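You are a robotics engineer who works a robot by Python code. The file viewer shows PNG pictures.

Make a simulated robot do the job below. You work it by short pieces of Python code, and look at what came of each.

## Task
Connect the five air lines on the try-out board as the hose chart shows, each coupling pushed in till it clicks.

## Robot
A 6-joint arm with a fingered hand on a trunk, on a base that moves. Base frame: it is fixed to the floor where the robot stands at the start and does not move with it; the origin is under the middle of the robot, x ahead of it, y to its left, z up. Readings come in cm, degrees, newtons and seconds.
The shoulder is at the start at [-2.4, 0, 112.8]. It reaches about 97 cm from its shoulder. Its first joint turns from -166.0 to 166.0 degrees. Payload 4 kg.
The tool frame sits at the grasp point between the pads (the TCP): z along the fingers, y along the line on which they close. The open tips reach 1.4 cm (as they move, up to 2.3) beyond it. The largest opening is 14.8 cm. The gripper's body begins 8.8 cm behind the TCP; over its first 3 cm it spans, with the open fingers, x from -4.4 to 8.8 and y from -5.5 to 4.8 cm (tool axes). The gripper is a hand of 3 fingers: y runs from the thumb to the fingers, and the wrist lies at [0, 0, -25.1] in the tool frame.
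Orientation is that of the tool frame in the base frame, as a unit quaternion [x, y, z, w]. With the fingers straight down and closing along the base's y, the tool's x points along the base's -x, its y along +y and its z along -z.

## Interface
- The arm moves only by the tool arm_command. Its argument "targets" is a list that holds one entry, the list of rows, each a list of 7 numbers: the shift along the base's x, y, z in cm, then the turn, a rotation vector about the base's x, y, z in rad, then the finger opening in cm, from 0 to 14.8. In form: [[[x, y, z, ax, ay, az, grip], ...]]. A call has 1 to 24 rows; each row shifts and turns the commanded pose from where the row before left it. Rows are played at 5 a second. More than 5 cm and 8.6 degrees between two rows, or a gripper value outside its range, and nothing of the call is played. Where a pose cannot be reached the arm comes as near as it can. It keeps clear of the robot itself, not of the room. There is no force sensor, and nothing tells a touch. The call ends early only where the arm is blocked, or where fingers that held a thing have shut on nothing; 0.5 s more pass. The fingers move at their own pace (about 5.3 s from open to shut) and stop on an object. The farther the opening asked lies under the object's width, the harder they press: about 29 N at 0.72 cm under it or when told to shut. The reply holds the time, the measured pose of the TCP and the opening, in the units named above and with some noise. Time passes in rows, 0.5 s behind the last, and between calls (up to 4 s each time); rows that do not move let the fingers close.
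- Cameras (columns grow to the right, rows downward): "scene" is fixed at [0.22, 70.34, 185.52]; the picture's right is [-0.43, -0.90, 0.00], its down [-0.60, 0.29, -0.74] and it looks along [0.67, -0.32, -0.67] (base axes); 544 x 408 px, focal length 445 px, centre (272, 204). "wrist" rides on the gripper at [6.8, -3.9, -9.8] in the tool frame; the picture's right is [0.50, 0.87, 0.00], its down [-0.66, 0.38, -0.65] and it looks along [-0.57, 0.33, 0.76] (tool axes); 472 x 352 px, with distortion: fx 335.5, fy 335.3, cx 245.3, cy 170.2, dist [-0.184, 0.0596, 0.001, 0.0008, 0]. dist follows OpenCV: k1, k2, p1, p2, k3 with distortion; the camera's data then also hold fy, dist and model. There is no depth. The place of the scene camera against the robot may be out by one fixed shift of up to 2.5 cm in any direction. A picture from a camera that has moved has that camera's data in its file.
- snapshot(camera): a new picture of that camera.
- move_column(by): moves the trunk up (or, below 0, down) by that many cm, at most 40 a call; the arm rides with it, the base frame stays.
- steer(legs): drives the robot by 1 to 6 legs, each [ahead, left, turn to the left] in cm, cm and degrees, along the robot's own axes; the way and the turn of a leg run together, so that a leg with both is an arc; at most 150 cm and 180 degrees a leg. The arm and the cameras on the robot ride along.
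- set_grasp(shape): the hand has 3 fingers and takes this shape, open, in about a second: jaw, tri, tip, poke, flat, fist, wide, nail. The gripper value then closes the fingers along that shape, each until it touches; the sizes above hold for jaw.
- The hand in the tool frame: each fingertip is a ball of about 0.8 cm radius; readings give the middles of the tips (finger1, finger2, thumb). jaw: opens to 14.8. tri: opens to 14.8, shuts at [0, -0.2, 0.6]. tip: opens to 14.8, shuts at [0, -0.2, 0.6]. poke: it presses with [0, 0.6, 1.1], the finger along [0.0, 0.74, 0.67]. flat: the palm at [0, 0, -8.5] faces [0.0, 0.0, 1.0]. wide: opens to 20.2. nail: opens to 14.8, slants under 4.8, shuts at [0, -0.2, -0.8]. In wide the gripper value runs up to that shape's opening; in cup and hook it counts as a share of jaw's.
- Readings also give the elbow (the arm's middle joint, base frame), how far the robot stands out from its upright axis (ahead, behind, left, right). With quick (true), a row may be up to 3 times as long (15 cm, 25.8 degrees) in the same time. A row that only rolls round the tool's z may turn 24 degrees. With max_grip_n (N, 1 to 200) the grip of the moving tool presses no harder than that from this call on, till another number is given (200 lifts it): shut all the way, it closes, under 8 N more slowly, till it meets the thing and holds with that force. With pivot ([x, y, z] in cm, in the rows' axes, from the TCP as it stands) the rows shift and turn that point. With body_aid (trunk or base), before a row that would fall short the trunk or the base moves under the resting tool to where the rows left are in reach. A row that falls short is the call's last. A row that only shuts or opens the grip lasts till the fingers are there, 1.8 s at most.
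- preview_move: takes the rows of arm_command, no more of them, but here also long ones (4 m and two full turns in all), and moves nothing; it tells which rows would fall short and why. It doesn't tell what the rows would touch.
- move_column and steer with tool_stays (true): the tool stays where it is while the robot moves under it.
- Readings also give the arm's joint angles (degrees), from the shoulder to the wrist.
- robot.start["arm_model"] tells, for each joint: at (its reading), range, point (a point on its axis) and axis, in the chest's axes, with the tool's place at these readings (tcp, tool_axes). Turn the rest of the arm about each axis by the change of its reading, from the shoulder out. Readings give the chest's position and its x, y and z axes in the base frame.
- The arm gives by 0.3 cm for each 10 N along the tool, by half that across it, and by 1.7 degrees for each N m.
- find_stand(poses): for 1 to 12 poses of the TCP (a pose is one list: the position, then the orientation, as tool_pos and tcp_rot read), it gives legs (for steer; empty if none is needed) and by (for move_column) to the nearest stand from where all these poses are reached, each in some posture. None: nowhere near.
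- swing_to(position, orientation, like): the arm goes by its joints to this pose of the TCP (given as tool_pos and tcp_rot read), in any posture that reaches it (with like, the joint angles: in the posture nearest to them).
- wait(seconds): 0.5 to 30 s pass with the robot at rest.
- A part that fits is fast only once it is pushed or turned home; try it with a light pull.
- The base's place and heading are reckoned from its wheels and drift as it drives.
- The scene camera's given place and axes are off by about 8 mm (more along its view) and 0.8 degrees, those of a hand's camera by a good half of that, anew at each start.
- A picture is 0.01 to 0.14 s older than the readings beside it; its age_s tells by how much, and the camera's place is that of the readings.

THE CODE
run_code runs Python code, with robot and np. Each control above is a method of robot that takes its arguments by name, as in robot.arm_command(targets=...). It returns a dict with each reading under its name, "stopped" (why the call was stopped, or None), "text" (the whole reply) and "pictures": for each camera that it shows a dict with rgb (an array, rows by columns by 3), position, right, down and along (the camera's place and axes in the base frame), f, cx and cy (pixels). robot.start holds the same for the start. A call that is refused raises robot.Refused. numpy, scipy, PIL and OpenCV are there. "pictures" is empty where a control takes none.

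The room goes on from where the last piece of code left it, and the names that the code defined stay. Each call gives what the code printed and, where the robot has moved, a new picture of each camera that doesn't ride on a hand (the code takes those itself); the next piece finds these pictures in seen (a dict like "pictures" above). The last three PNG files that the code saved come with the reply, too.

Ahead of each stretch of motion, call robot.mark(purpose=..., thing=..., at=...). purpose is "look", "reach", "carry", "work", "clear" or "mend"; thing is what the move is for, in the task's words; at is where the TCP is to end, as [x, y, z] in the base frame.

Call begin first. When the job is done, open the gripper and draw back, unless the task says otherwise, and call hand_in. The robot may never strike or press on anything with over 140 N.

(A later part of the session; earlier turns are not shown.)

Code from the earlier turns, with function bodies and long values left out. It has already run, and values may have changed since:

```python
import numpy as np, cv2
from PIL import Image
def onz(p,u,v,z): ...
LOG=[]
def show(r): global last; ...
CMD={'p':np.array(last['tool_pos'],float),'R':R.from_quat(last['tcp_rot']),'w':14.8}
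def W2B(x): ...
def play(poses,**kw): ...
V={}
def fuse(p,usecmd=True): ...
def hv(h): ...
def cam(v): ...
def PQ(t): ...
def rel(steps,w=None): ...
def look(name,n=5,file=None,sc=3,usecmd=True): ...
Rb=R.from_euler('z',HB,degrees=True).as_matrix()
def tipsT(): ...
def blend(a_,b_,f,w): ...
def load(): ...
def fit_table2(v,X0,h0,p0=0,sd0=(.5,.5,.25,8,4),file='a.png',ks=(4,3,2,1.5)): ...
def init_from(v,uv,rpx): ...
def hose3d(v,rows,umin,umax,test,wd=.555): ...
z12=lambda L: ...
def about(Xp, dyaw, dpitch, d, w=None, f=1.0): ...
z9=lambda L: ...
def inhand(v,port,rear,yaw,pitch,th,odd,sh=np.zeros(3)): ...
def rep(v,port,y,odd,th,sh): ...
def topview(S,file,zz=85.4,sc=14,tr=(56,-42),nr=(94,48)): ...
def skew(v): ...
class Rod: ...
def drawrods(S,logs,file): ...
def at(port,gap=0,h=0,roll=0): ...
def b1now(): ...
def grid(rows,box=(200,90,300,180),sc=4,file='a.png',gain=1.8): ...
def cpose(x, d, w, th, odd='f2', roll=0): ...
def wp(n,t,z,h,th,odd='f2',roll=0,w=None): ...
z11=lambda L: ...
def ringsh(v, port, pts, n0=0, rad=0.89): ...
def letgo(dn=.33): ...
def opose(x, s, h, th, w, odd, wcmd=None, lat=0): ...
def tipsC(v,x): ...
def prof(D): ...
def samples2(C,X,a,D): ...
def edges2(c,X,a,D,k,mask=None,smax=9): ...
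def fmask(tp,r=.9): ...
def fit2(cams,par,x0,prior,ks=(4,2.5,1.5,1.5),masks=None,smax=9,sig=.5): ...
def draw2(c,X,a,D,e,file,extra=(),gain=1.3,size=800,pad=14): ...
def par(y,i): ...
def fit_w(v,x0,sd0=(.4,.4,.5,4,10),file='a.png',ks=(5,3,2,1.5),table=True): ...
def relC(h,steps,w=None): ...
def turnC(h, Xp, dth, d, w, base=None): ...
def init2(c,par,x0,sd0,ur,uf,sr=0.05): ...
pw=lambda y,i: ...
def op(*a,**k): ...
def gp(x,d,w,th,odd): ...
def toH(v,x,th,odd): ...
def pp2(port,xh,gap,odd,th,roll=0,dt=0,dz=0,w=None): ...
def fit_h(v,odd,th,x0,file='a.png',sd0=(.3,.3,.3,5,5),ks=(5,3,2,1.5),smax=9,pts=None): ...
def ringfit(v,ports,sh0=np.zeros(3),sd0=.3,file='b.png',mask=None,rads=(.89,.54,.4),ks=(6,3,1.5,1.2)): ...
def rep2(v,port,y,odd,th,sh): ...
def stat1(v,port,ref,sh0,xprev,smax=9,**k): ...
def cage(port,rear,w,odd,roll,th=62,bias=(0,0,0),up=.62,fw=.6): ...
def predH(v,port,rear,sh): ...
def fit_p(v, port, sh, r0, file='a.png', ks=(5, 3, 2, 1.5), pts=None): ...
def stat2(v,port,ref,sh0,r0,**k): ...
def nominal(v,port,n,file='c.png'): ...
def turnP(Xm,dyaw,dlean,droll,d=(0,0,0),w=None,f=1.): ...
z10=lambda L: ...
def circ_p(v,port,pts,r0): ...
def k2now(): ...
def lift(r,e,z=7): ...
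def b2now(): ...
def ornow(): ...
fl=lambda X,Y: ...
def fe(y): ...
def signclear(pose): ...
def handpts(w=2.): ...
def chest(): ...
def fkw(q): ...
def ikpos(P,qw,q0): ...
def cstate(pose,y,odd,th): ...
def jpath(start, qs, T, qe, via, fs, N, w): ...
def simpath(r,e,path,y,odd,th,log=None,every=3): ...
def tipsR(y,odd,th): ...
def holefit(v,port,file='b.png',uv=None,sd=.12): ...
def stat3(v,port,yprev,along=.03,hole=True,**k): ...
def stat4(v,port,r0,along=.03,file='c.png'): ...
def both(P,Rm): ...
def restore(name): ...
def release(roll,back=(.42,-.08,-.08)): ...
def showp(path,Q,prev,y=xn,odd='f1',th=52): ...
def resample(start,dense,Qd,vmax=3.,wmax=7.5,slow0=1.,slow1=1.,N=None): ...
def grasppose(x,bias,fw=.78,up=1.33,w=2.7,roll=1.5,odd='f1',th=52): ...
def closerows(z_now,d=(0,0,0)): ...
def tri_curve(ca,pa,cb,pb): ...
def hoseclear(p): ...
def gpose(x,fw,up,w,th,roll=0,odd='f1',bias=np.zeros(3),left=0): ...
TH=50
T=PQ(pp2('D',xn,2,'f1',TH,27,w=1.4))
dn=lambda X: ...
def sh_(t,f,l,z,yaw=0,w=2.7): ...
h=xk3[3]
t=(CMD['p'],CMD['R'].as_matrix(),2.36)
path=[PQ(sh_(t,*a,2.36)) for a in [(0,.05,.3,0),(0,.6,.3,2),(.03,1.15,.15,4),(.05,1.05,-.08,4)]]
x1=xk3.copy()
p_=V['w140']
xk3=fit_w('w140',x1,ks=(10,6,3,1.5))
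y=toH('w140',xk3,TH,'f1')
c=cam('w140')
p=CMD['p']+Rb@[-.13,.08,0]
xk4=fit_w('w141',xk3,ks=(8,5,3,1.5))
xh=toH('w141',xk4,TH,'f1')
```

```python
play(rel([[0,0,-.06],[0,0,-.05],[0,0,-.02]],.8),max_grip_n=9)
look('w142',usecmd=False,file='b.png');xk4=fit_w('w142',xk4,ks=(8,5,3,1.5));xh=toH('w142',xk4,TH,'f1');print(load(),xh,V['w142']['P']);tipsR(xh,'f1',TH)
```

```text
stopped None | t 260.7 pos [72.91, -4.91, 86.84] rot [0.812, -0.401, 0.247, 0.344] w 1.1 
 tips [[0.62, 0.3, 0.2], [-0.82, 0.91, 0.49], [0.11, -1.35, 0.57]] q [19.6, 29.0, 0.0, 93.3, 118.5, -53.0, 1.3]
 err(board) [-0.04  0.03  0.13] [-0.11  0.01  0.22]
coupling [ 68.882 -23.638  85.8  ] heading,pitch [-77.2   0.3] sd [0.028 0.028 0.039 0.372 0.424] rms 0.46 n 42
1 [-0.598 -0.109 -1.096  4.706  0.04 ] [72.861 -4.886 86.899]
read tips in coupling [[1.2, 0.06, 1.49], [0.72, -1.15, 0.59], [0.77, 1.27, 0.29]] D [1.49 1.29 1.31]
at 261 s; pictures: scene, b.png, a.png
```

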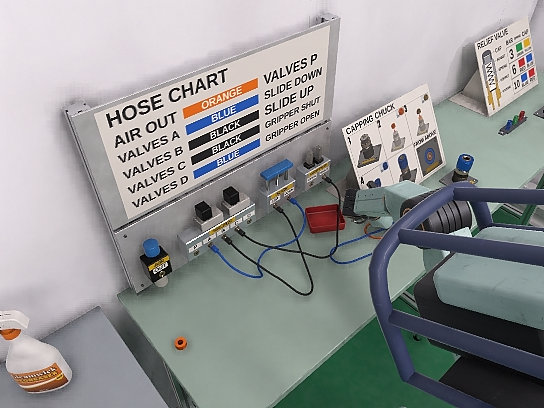

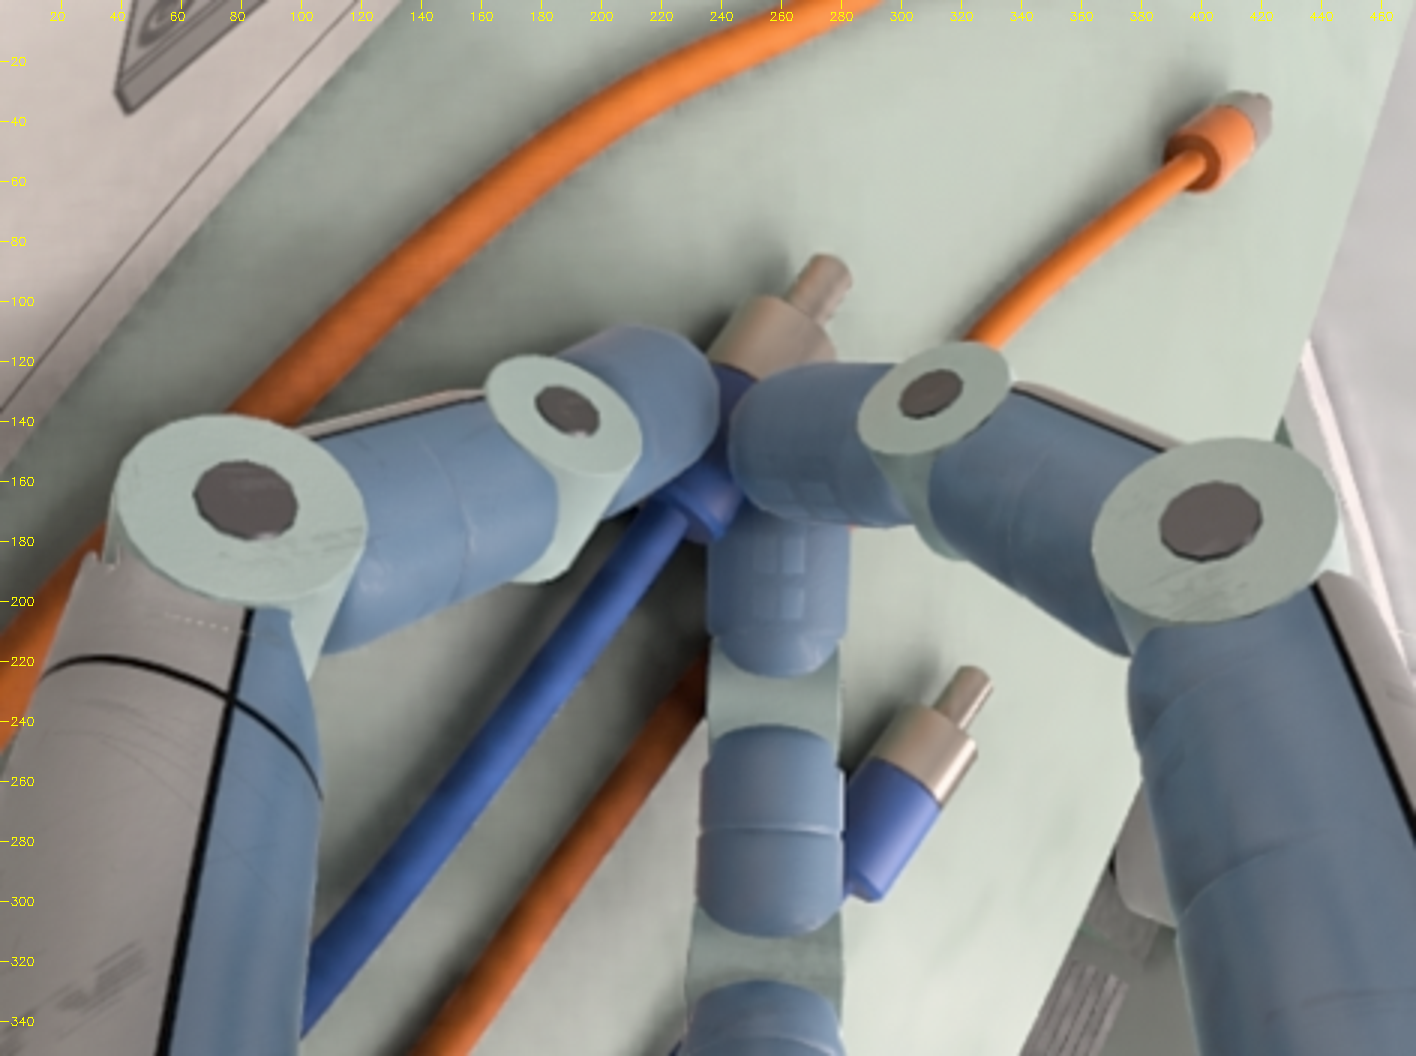

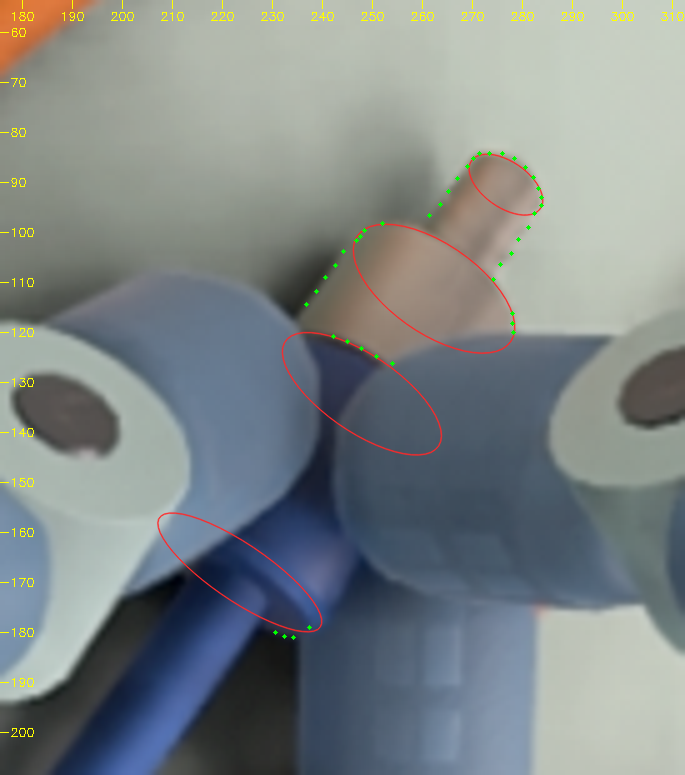

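```python
play(relC(h,[[.03,0,-.12],[.03,0,-.12],[.02,0,-.1],[0,0,-.04]]),max_grip_n=10)
look('w143',usecmd=False,file='b.png');xk4=fit_w('w143',xk4,ks=(8,5,3,1.5));xh=toH('w143',xk4,TH,'f1');print(load(),xh,V['w143']['P']);tipsR(xh,'f1',TH)
```

```text
stopped None | t 261.6 pos [72.95, -4.93, 86.81] rot [0.811, -0.401, 0.249, 0.345] w 1.11 
 tips [[0.62, 0.3, 0.2], [-0.82, 0.91, 0.49], [0.11, -1.35, 0.57]] q [19.6, 29.2, 0.0, 93.2, 118.3, -53.0, 1.6]
 err(board) [0.01 0.08 0.48] [-0.37 -0.09  0.22]
coupling [ 68.998 -23.621  85.815] heading,pitch [-77.4  -0.4] sd [0.029 0.028 0.043 0.366 0.451] rms 0.33 n 40
6 [-0.634 -0.096 -1.004  4.423 -0.827] [72.96  -4.873 86.825]
read tips in coupling [[1.22, 0.05, 1.42], [0.75, -1.16, 0.5], [0.8, 1.26, 0.21]] D [1.42 1.27 1.28]
at 262 s; pictures: scene, b.png, a.png
```

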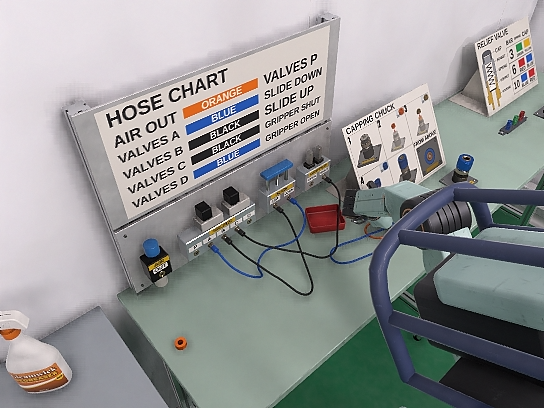

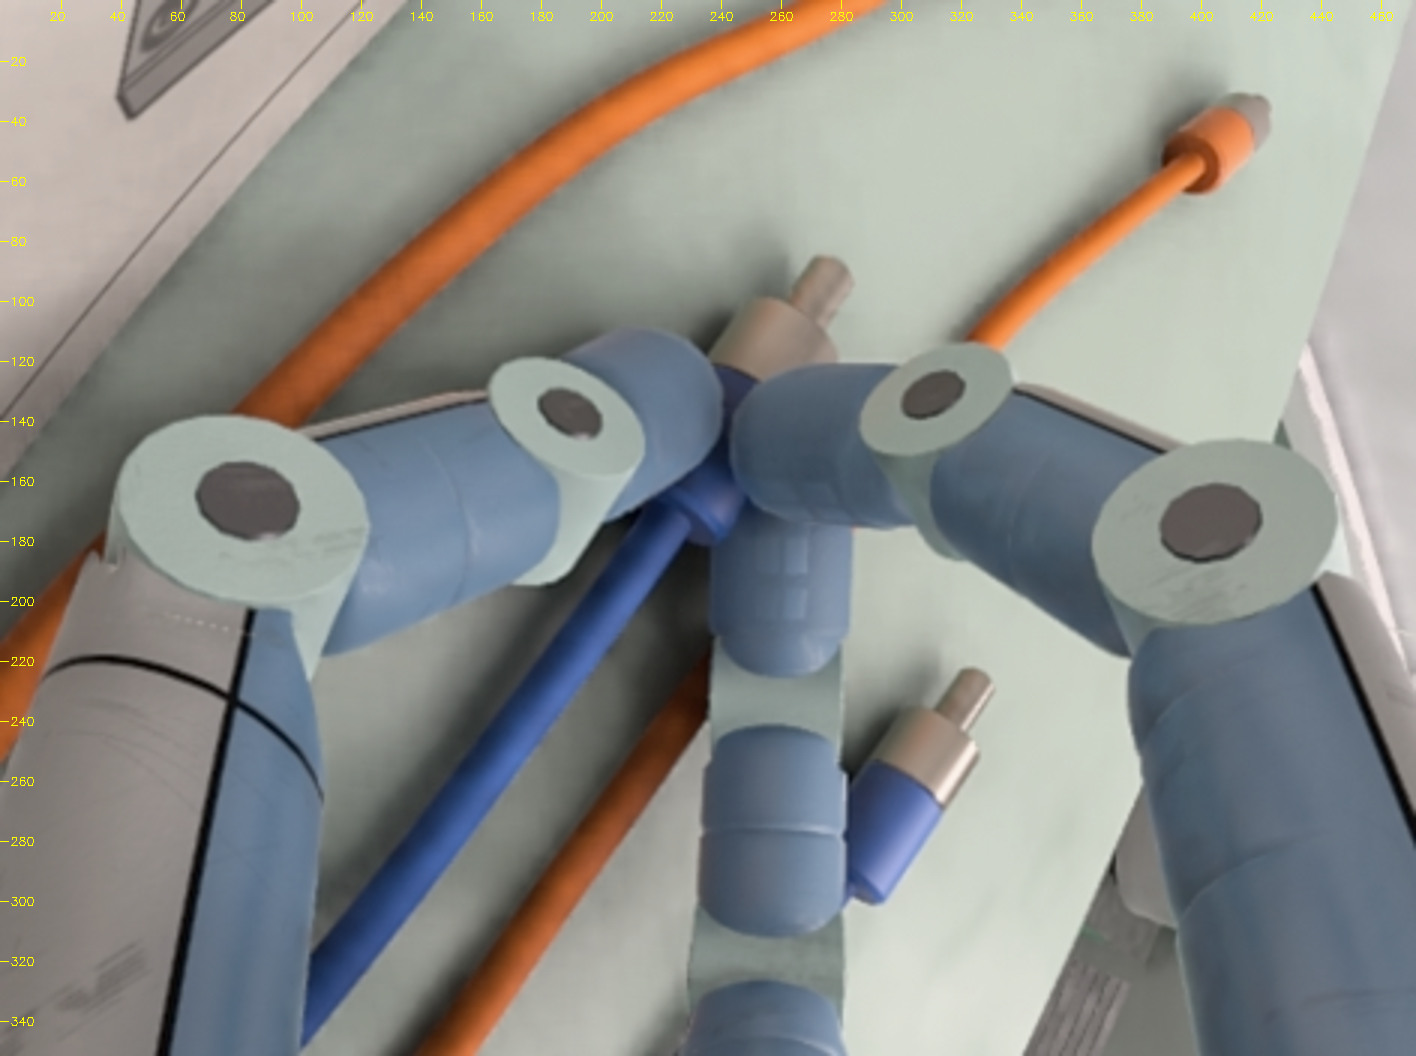

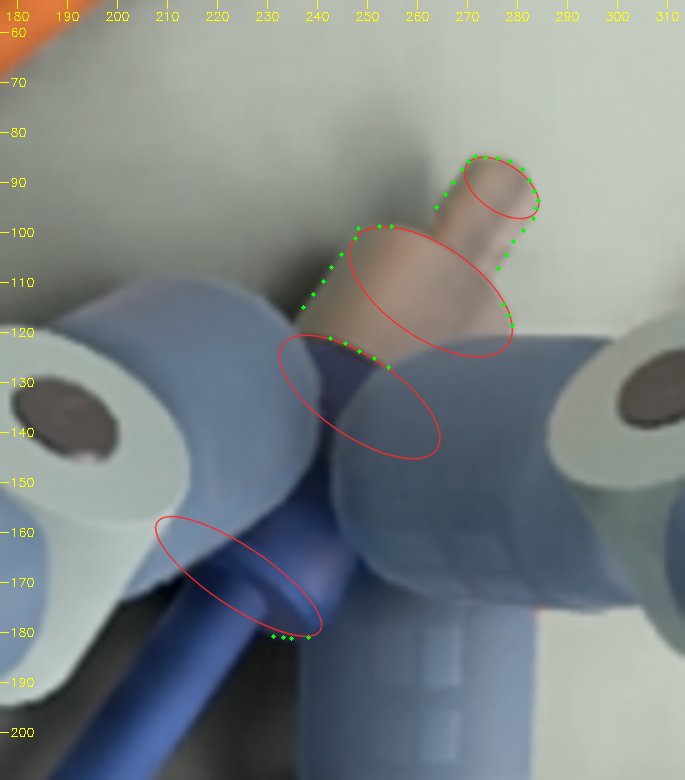

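```python
ims=[]
for v in ('w83','w105','w120','w135','w141','w143'):
    a=cv2.resize(V[v]['rgb'][75:270,20:460],None,fx=1.8,fy=1.8,interpolation=cv2.INTER_CUBIC).copy();cv2.putText(a,v+' %.2f'%V[v]['read']['width'],(5,20),0,.7,(255,255,0),2);ims.append(a)
    g=V[v]['rgb'].astype(float).mean(2);o=[]
    for u0 in ((184,135),(75,164),(315,128),(412,172)):
        yy,xx=np.mgrid[:352,:472];u0=np.array(u0,float);I=V[v]['rgb'].astype(float)
        for it in range(4):
            m=((xx-u0[0])**2+(yy-u0[1])**2<20**2)&(g<105)&(I[...,2]-I[...,0]<10);u0=np.array([xx[m].mean(),yy[m].mean()])
        o.append(u0.round(1).tolist())
    print(v,V[v]['read']['width'],o,V[v]['read']['fingertips'])
Image.fromarray(np.hstack([np.vstack(ims[:3]),np.vstack(ims[3:])])).save('a.png')
print(last['text'])
for l in LOG[:75]:
    if l['width']<2.3: print(l['clock'],l['width'],l['fingertips'],W2B(np.array(l['tool_pos'])).round(1))
```

```text
w83 1.89 [[181.2, 134.3], [69.2, 163.5], [319.7, 127.1], [415.9, 169.9]] [[0.84, 0.5, 0.27], [-1.14, 0.99, 0.4], [0.05, -1.56, 0.41]]
w105 1.93 [[180.4, 133.8], [68.5, 163.3], [324.4, 124.6], [419.4, 169.1]] [[0.97, 0.59, 0.31], [-1.11, 0.85, 0.36], [-0.02, -1.45, 0.5]]
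w120 1.85 [[182.2, 134.3], [70.0, 163.6], [312.9, 130.2], [409.3, 171.5]] [[0.65, 0.37, 0.12], [-1.16, 0.84, 0.38], [0.04, -1.49, 0.37]]
w135 1.24 [[184.9, 132.9], [77.8, 165.4], [315.2, 118.3], [410.6, 171.0]] [[0.92, 0.49, 0.38], [-0.84, 0.96, 0.43], [-0.03, -1.49, 0.61]]
w141 1.43 [[183.5, 130.5], [75.7, 164.9], [320.6, 124.6], [413.0, 171.0]] [[0.9, 0.53, 0.44], [-0.9, 0.84, 0.58], [-0.04, -1.46, 0.63]]
w143 1.11 [[188.6, 131.8], [82.0, 166.5], [310.5, 131.3], [403.0, 174.0]] [[0.62, 0.3, 0.2], [-0.82, 0.91, 0.49], [0.11, -1.35, 0.57]]
clock: 261.6
tool_pos: [72.95, -4.93, 86.81]
tcp_rot: [0.811, -0.401, 0.249, 0.345]
width: 1.11
shape: jaw
fingertips: [[0.62, 0.3, 0.2], [-0.82, 0.91, 0.49], [0.11, -1.35, 0.57]]
joint angles: [19.6, 29.2, 0.0, 93.2, 118.3, -53.0, 1.6]
elbow: [42.4, 17.22, 123.86]
joints allow a turn about the tool's z of: [170.0, -170.0]
trunk travel left (down, up): [-12.8, 18.9]
robot x, y, heading: [18.75, 18.1, 15.5]
stands out: [56.1, 31.7, 33.6, 38.9]
chest position: [12.17, 16.54, 98.5]
chest axes: [[0.9434, 0.2616, -0.2038], [-0.2674, 0.9636, -0.0009], [0.1961, 0.0553, 0.979]]
13.2 1.31 [[0.49, 0.82, 0.41], [-0.56, 0.24, 0.25], [0.02, -1.29, 0.42]] [81.  13.8 86.9]
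17.6 1.71 [[1.28, 0.78, 0.61], [-1.05, 0.6, 0.42], [-0.08, -1.62, 0.52]] [80.9 13.6 86.9]
18.6 1.59 [[1.18, 0.78, 0.47], [-0.78, 0.48, 0.29], [0.06, -1.52, 0.47]] [80.8 13.7 88.4]
22.4 1.74 [[1.33, 0.88, 0.47], [-0.78, 0.48, 0.29], [0.06, -1.52, 0.47]] [86.6 24.1 97.6]
24.1 1.73 [[1.33, 0.88, 0.47], [-0.78, 0.48, 0.29], [0.06, -1.52, 0.47]] [88.6 24.2 95.4]
25.3 1.46 [[1.12, 0.76, 0.56], [-0.16, 0.23, -0.01], [0.0, -1.25, 0.44]] [89.7 24.3 95.3]
26.4 2.28 [[1.48, 0.93, 0.47], [-0.67, 0.49, 0.01], [0.0, -1.73, 0.49]] [89.2 24.4 95.5]
28.6 1.91 [[1.08, 0.81, 0.44], [-0.95, 0.62, 0.34], [0.01, -1.49, 0.4]] [89.4 24.2 95. ]
29.6 2.06 [[1.3, 0.58, 0.38], [-0.92, 0.48, 0.17], [0.01, -1.49, 0.4]] [89.7 24.3 95.2]
30.6 2.03 [[1.3, 0.58, 0.38], [-0.92, 0.48, 0.17], [0.01, -1.49, 0.4]] [90.1 24.2 95. ]
31.2 2.03 [[1.3, 0.58, 0.38], [-0.82, 0.5, 0.17], [0.01, -1.49, 0.4]] [90.2 24.2 95.1]
32.3 1.92 [[1.24, 0.81, 0.38], [-1.04, 0.48, 0.43], [0.01, -1.49, 0.4]] [89.9 24.3 95.2]
43.9 1.73 [[1.19, 0.88, 0.37], [-0.69, 0.54, 0.3], [0.03, -1.44, 0.44]] [86.7  5.4 97.3]
46.3 1.71 [[1.19, 0.88, 0.37], [-0.74, 0.58, 0.4], [0.03, -1.44, 0.44]] [88.3  5.3 95.3]
48.4 1.77 [[1.18, 0.72, 0.37], [-0.76, 0.47, 0.31], [-0.06, -1.43, 0.48]] [89.4  5.5 95.3]
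49.0 1.81 [[1.18, 0.72, 0.37], [-0.76, 0.47, 0.31], [-0.06, -1.43, 0.48]] [89.6  5.6 95.4]
50.0 1.8 [[1.13, 0.69, 0.42], [-0.54, 0.37, 0.16], [-0.03, -1.1, 0.28]] [90.   5.5 95.4]
52.3 2.16 [[1.17, 0.87, 0.3], [-0.77, 0.62, 0.33], [-0.04, -1.49, 0.43]] [89.4  5.5 94.9]
53.8 2.19 [[1.15, 0.8, 0.36], [-0.59, 0.36, 0.12], [0.01, -1.41, 0.3]] [90.1  5.5 95.1]
56.7 2.04 [[1.17, 0.82, 0.33], [-1.13, 0.62, 0.28], [0.01, -1.51, 0.35]] [89.4  5.6 94.8]
58.1 2.15 [[1.26, 0.68, 0.33], [-0.72, 0.46, 0.01], [0.01, -1.51, 0.35]] [90.1  5.5 95.1]
59.2 2.2 [[0.95, 0.65, 0.22], [-0.35, 0.43, 0.07], [0.0, -1.31, 0.34]] [90.2  5.5 95.1]
62.8 0.74 [[1.04, 0.6, 0.58], [-0.93, 0.54, 0.47], [0.05, -1.13, 0.64]] [87.8  5.6 95. ]
64.0 0.95 [[0.99, 0.51, 0.48], [-0.72, 0.43, 0.42], [-0.05, -1.13, 0.45]] [88.2  5.5 94.9]
64.6 1.04 [[1.07, 0.49, 0.55], [-0.61, 0.39, 0.25], [-0.05, -1.13, 0.45]] [88.4  5.5 94.9]
65.3 1.03 [[1.07, 0.45, 0.49], [-0.61, 0.39, 0.25], [0.04, -1.25, 0.47]] [88.4  5.6 95. ]
66.2 0.99 [[1.07, 0.45, 0.49], [-0.61, 0.39, 0.25], [0.04, -1.25, 0.47]] [88.7  5.6 95.2]
67.2 0.65 [[0.78, 0.57, 0.48], [-0.63, 0.37, 0.4], [0.01, -0.97, 0.53]] [88.   5.7 95.1]
77.9 1.91 [[1.13, 0.9, 0.4], [-0.95, 0.46, 0.34], [0.01, -1.59, 0.54]] [66.7 18.9 86.9]
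82.0 1.59 [[1.0, 0.87, 0.52], [-0.59, 0.33, 0.19], [0.01, -1.59, 0.54]] [73.2  6.  96.2]
85.2 1.49 [[1.0, 0.87, 0.52], [-0.62, 0.42, 0.36], [0.01, -1.59, 0.54]] [86.6 -0.  97.2]
86.5 1.48 [[1.0, 0.87, 0.52], [-0.7, 0.42, 0.26], [0.01, -1.59, 0.54]] [88.2  0.2 95.3]
87.8 1.25 [[0.67, 0.36, 0.25], [-0.54, 0.19, 0.2], [0.0, -1.02, 0.23]] [89.5  0.1 95.2]
94.1 0.45 [[0.84, 0.43, 0.5], [-0.63, 0.44, 0.53], [-0.01, -0.91, 0.5]] [82.9  1.9 89.1]
98.1 0.71 [[0.81, 0.45, 0.58], [-1.03, 0.76, 0.74], [0.04, -1.19, 0.6]] [82.5  3.1 87.6]
106.7 2.24 [[0.96, 0.8, 0.4], [-0.92, 0.51, 0.19], [0.11, -1.73, 0.39]] [74.1  1.2 87.1]
110.7 1.79 [[0.92, 0.74, 0.39], [-0.89, 0.55, 0.28], [0.02, -1.63, 0.55]] [86.6 -0.1 97.2]
114.5 1.84 [[0.98, 0.9, 0.39], [-1.03, 0.67, 0.39], [0.02, -1.63, 0.55]] [88.3  0.2 95.1]
115.7 1.62 [[0.92, 0.84, 0.39], [-0.86, 0.45, 0.3], [0.05, -1.53, 0.48]] [89.1  0.2 95.2]
116.8 1.26 [[0.82, 0.54, 0.38], [-0.86, 0.45, 0.3], [-0.02, -1.02, 0.43]] [89.7  0.2 95.4]
125.1 1.57 [[1.25, 0.87, 0.43], [-1.03, 0.6, 0.42], [0.04, -1.39, 0.52]] [74.4 -1.6 87.1]
128.9 1.57 [[1.25, 0.87, 0.43], [-0.86, 0.48, 0.43], [0.04, -1.39, 0.52]] [86.7 -0.2 97. ]
130.4 1.57 [[1.25, 0.87, 0.43], [-0.86, 0.48, 0.43], [0.04, -1.39, 0.52]] [87.8 -0.4 95. ]
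131.7 1.59 [[1.25, 0.87, 0.43], [-0.9, 0.39, 0.3], [0.04, -1.39, 0.52]] [88.8 -0.2 94.9]
132.7 1.58 [[1.25, 0.87, 0.43], [-0.76, 0.37, 0.32], [0.07, -1.34, 0.56]] [89.1 -0.2 94.9]
133.5 1.6 [[1.25, 0.87, 0.43], [-0.76, 0.37, 0.32], [0.07, -1.34, 0.56]] [89.9 -0.2 94.9]
134.6 1.47 [[1.12, 0.91, 0.43], [-0.76, 0.37, 0.32], [0.07, -1.34, 0.56]] [89.6 -0.2 95. ]
at 262 s; pictures: a.png
```

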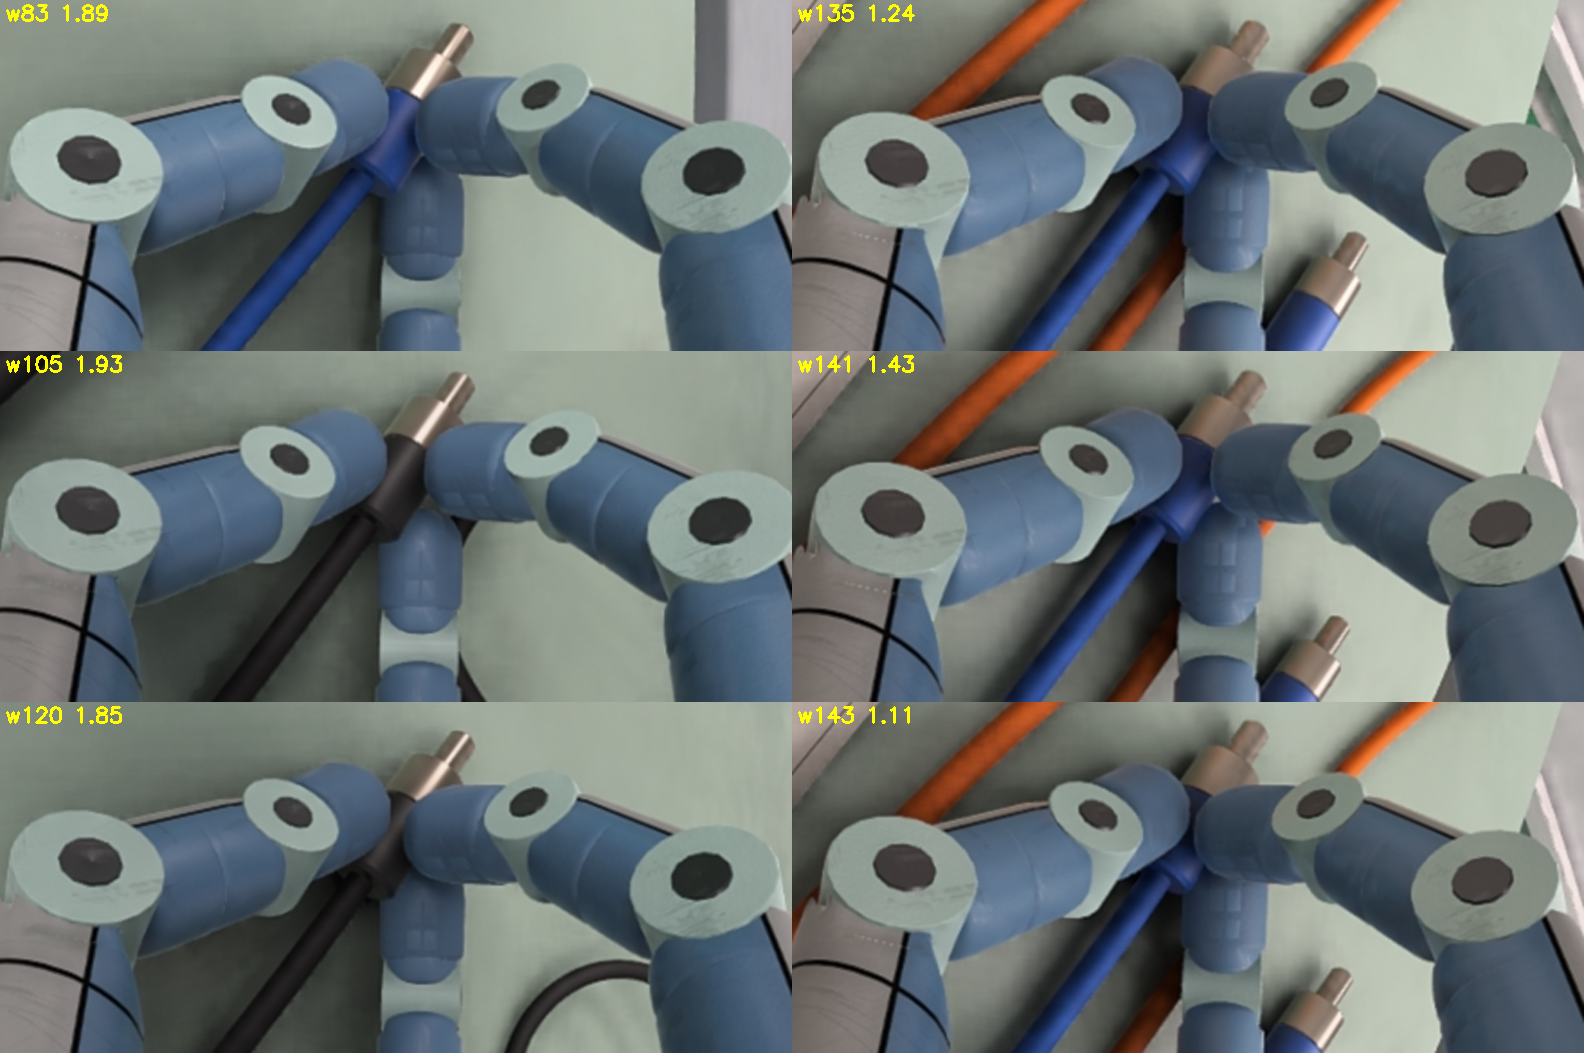

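```python
TH=52
t=grasppose(np.r_[xk4[:3],xk4[3]-2.5],Rb@[.07,-.02,-.06],fw=.8,up=1.38,roll=1.5,th=TH);t=(t[0]-.05*hv(h+90),t[1],2.75);print(signclear(PQ(t)))
a=(CMD['p']+[0,0,.5],CMD['R'],1.9)
play([a,blend(a,PQ(t),.6,2.4),(t[0],PQ(t)[1],2.4),PQ(t)])
look('w144',usecmd=False,file='b.png');xk3=fit_w('w144',xk4,ks=(10,6,3,1.5));tipsC('w144',xk3);y=toH('w144',xk3,TH,'f1');print(load(),y,V['w144']['P']);tipsR(y,'f1',TH)
```

```text
0.8042706583442607
stopped None | t 263.3 pos [73.02, -5.1, 87.23] rot [0.813, -0.385, 0.26, 0.351] w 2.72 
 tips [[1.78, 1.16, 0.61], [-1.68, 1.08, 0.5], [0.03, -2.06, 0.6]] q [19.5, 28.6, 0.0, 94.8, 115.1, -52.3, 2.9]
 err(board) [ 0.04 -0.06  0.14] [ 0.22  0.01 -0.02]
coupling [ 68.902 -23.665  85.903] heading,pitch [-81.4  -0.4] sd [0.02  0.024 0.04  0.252 0.403] rms 0.71 n 88
tips in coupling [[2.64, 0.04, 2.66], [0.76, -1.7, 0.25], [0.61, 1.96, 0.15]] z [3.51 1.12 1.02]
1 [-0.799 -0.196 -1.335 -1.465 -0.078] [73.024 -5.091 87.239]
read tips in coupling [[2.58, 0.15, 2.63], [0.67, -1.56, 0.31], [0.6, 2.01, 0.18]] D [2.64 1.59 2.02]
at 263 s; pictures: scene, b.png, a.png
```

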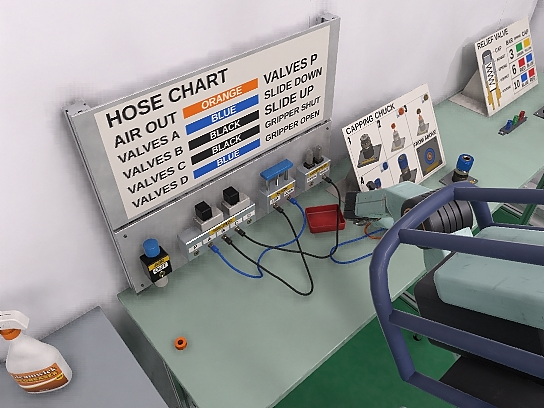

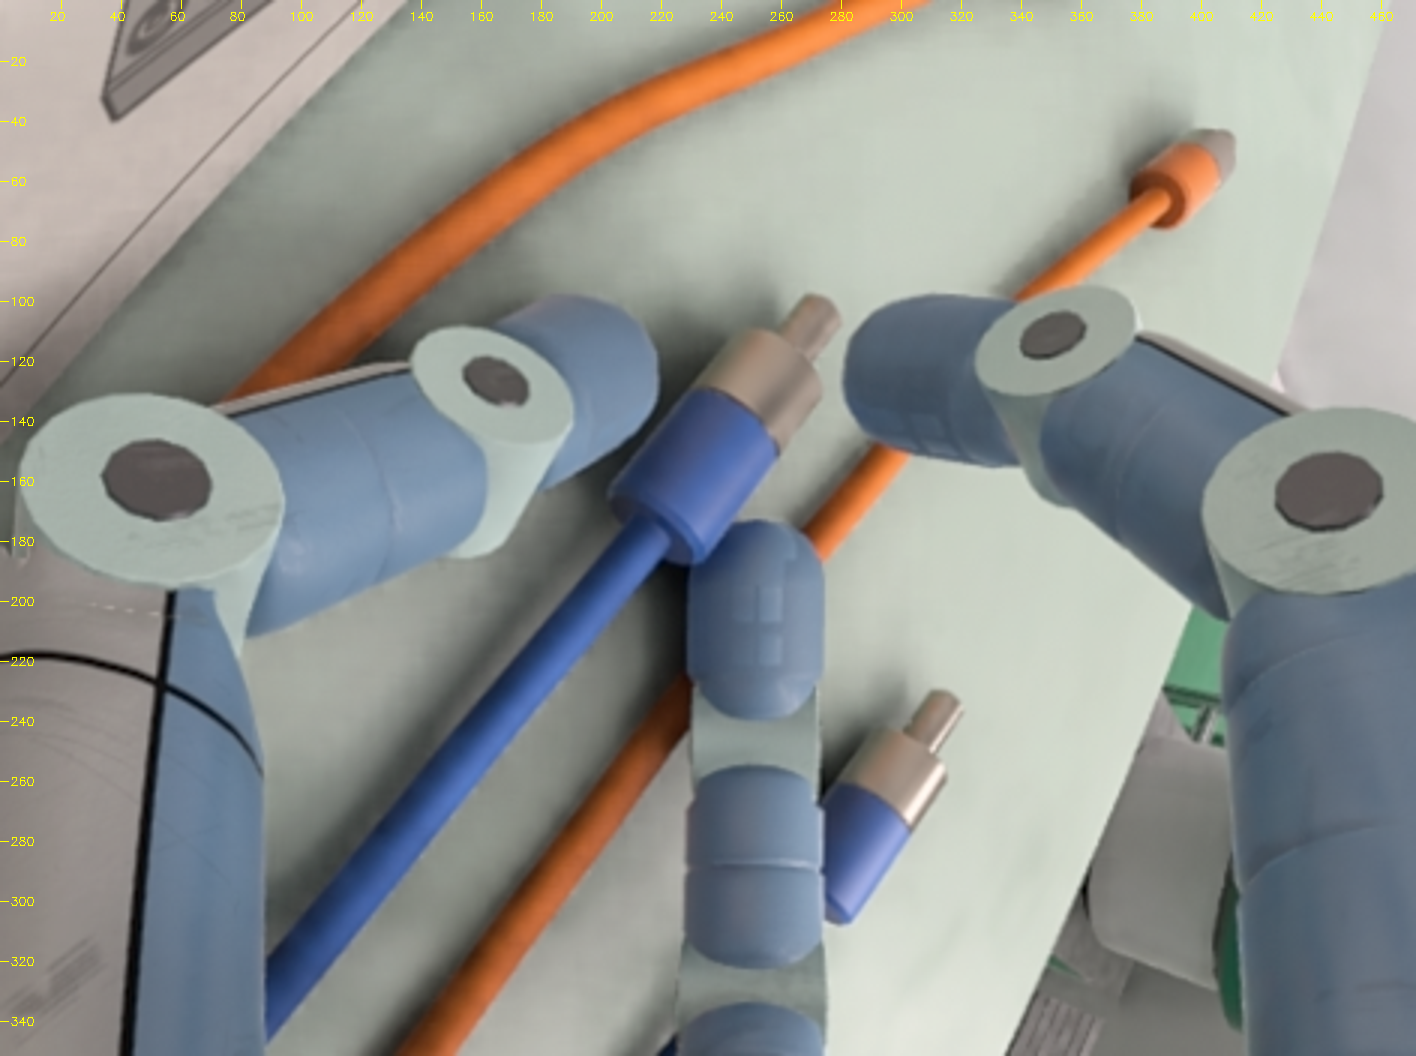

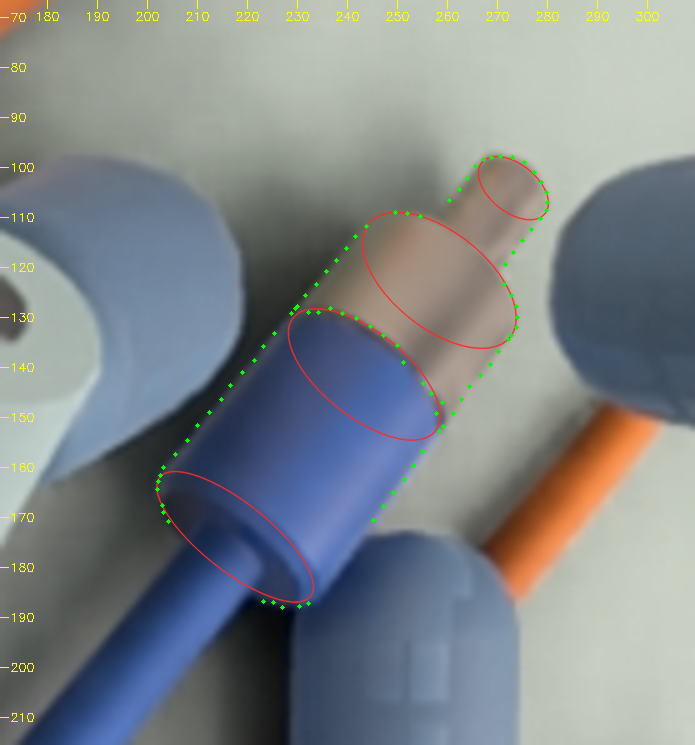

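```python
h=xk3[3];p=CMD['p']-.17*hv(h+90)
play([(p+[0,0,z-87.17],CMD['R'],w) for w,z in ((2.36,87.03),(2.36,86.98),(1.2,86.92),(1.2,86.87),(1.2,86.83),(1.2,86.8))],max_grip_n=10)
def knuck(v):
    I=V[v]['rgb'].astype(float);g=I.mean(2);yy,xx=np.mgrid[:352,:472];o=[]
    for u0 in ((75,164),(412,172)):
        u0=np.array(u0,float)
        for it in range(4):
            m=((xx-u0[0])**2+(yy-u0[1])**2<20**2)&(g<105)&(I[...,2]-I[...,0]<10);u0=np.array([xx[m].mean(),yy[m].mean()])
        o.append(round(u0[0],1))
    return o
look('w145',usecmd=False,file='b.png');xk4=fit_w('w145',xk3,ks=(8,5,3,1.5));xh=toH('w145',xk4,TH,'f1');print(load(),xh,V['w145']['P'],knuck('w145'));tipsR(xh,'f1',TH)
```

```text
stopped None | t 265.5 pos [72.77, -5.16, 86.91] rot [0.814, -0.385, 0.26, 0.351] w 1.29 
 tips [[0.62, 0.35, 0.33], [-1.03, 1.01, 0.49], [0.02, -1.42, 0.58]] q [19.4, 28.6, 0.0, 95.5, 114.7, -52.1, 3.7]
 err(board) [-0.05 -0.07  0.19] [0.26 0.03 0.03]
coupling [ 68.657 -23.826  85.863] heading,pitch [-77.7  -0.2] sd [0.028 0.032 0.048 0.342 0.486] rms 0.59 n 44
1 [-0.545 -0.108 -1.002  2.22  -0.081] [72.709 -5.073 86.865] [np.float64(79.4), np.float64(406.9)]
read tips in coupling [[1.24, 0.07, 1.36], [0.64, -1.31, 0.4], [0.63, 1.32, 0.1]] D [1.36 1.37 1.33]
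at 265 s; pictures: scene, b.png, a.png
```

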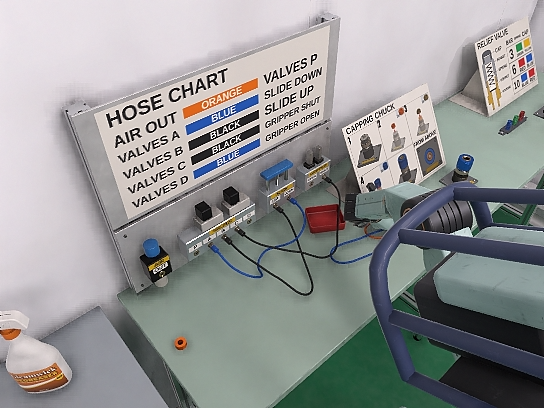

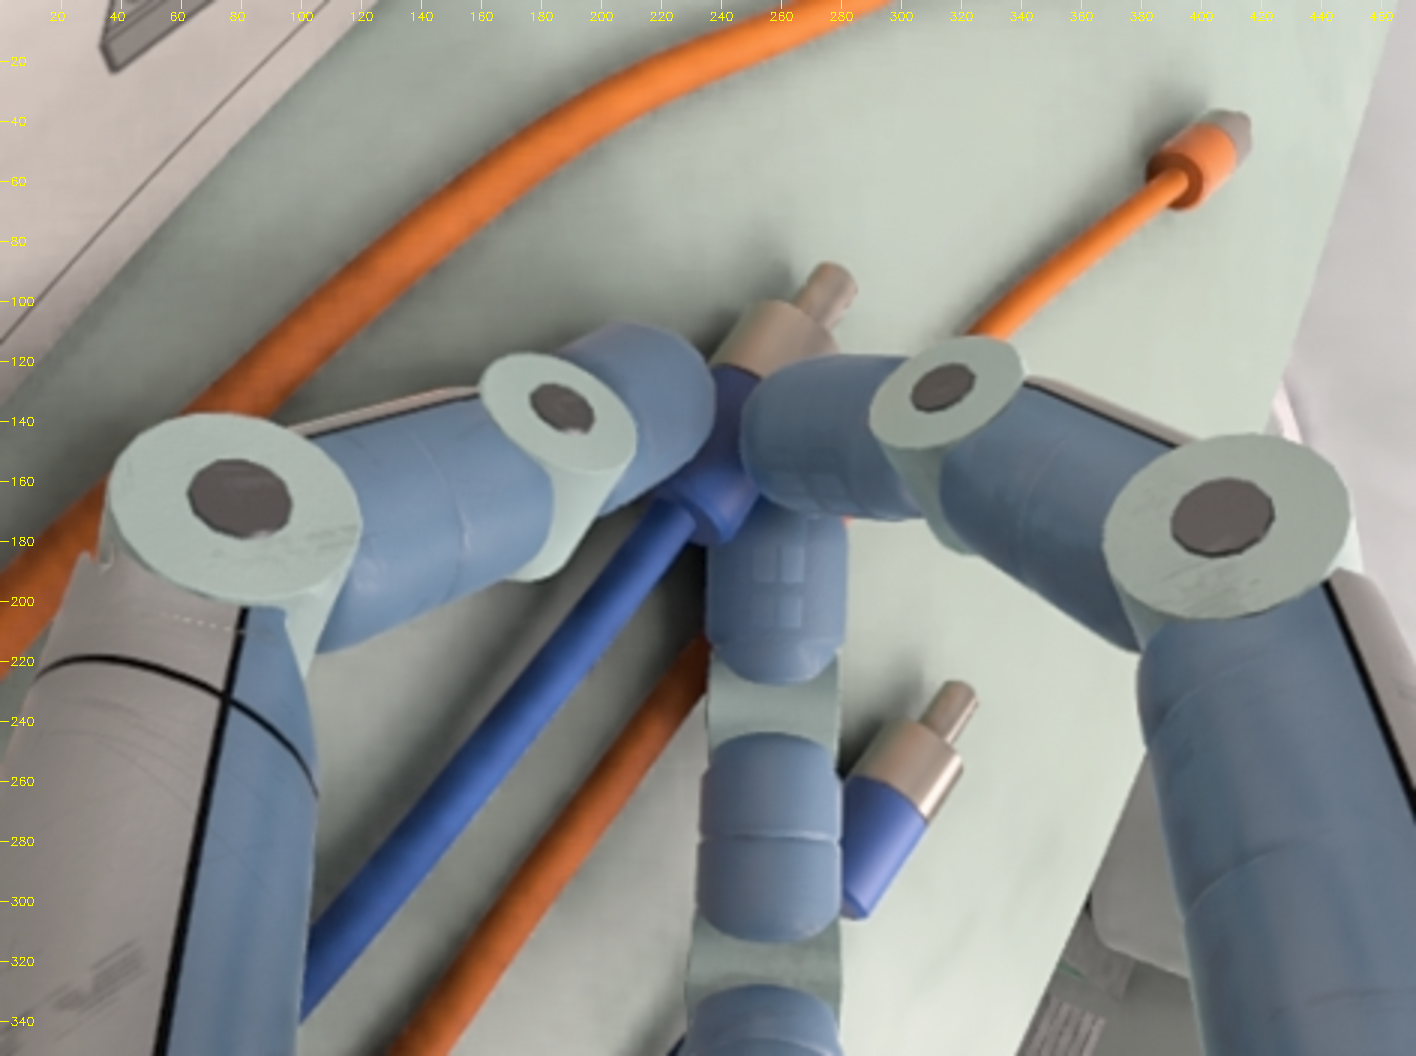

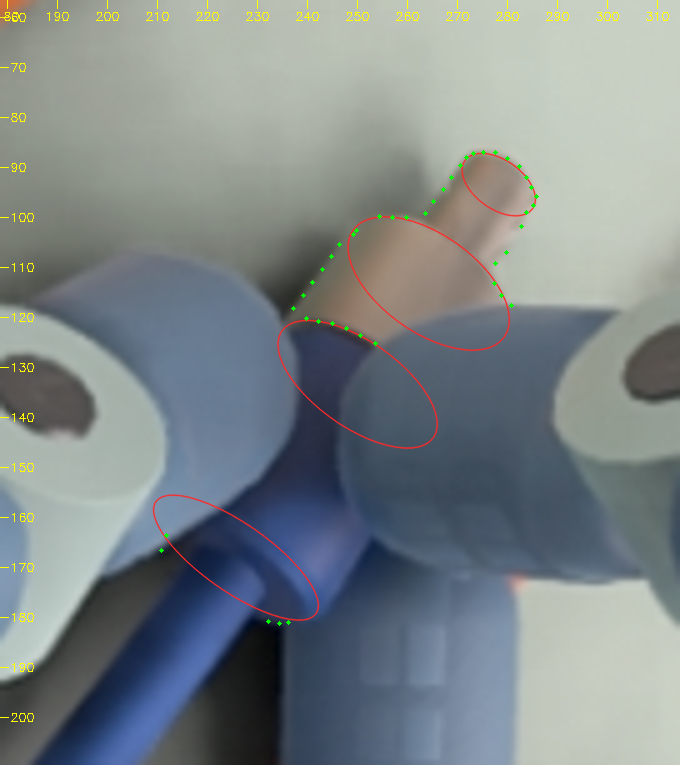

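```python
robot.mark(purpose='carry',thing='blue hose coupling to VALVES D',at=T[0].round(1).tolist())
play(relC(h,[[0,0,-.03],[.05,0,.15],[.1,0,.35],[.25,-.1,.5],[.4,-.2,.55]],.85),max_grip_n=9)
look('w146',usecmd=False,file='b.png');y=fit_h('w146','f1',TH,xh,ks=(8,5,3,1.5));print(load(),knuck('w146'),knuck('w106'),knuck('w85'));tipsR(y,'f1',TH)
```

```text
stopped None | t 267.0 pos [72.56, -5.94, 88.11] rot [0.813, -0.385, 0.26, 0.351] w 1.0 
 tips [[0.49, 0.37, 0.15], [-0.79, 0.92, 0.47], [0.02, -1.42, 0.58]] q [20.5, 27.2, 0.0, 95.5, 115.3, -51.8, 1.7]
 err(board) [-0.07 -0.01 -0.13] [ 0.22  0.01 -0.02]
in hand [-0.527 -0.131 -0.986  0.9   -4.655] sd [0.03  0.036 0.054 0.338 0.448] rms 0.45 n 51 
 tips [[0.99, -0.0, 1.43], [0.71, -1.28, 0.54], [0.61, 1.18, 0.17]] nose [ 3.699 -0.064 -1.33 ]
0 [np.float64(84.8), np.float64(400.3)] [np.float64(75.0), np.float64(412.0)] [np.float64(72.0), np.float64(404.8)]
read tips in coupling [[0.91, 0.04, 1.45], [0.7, -1.07, 0.58], [0.57, 1.36, 0.13]] D [1.45 1.22 1.37]
at 267 s; pictures: scene, b.png, a.png
```

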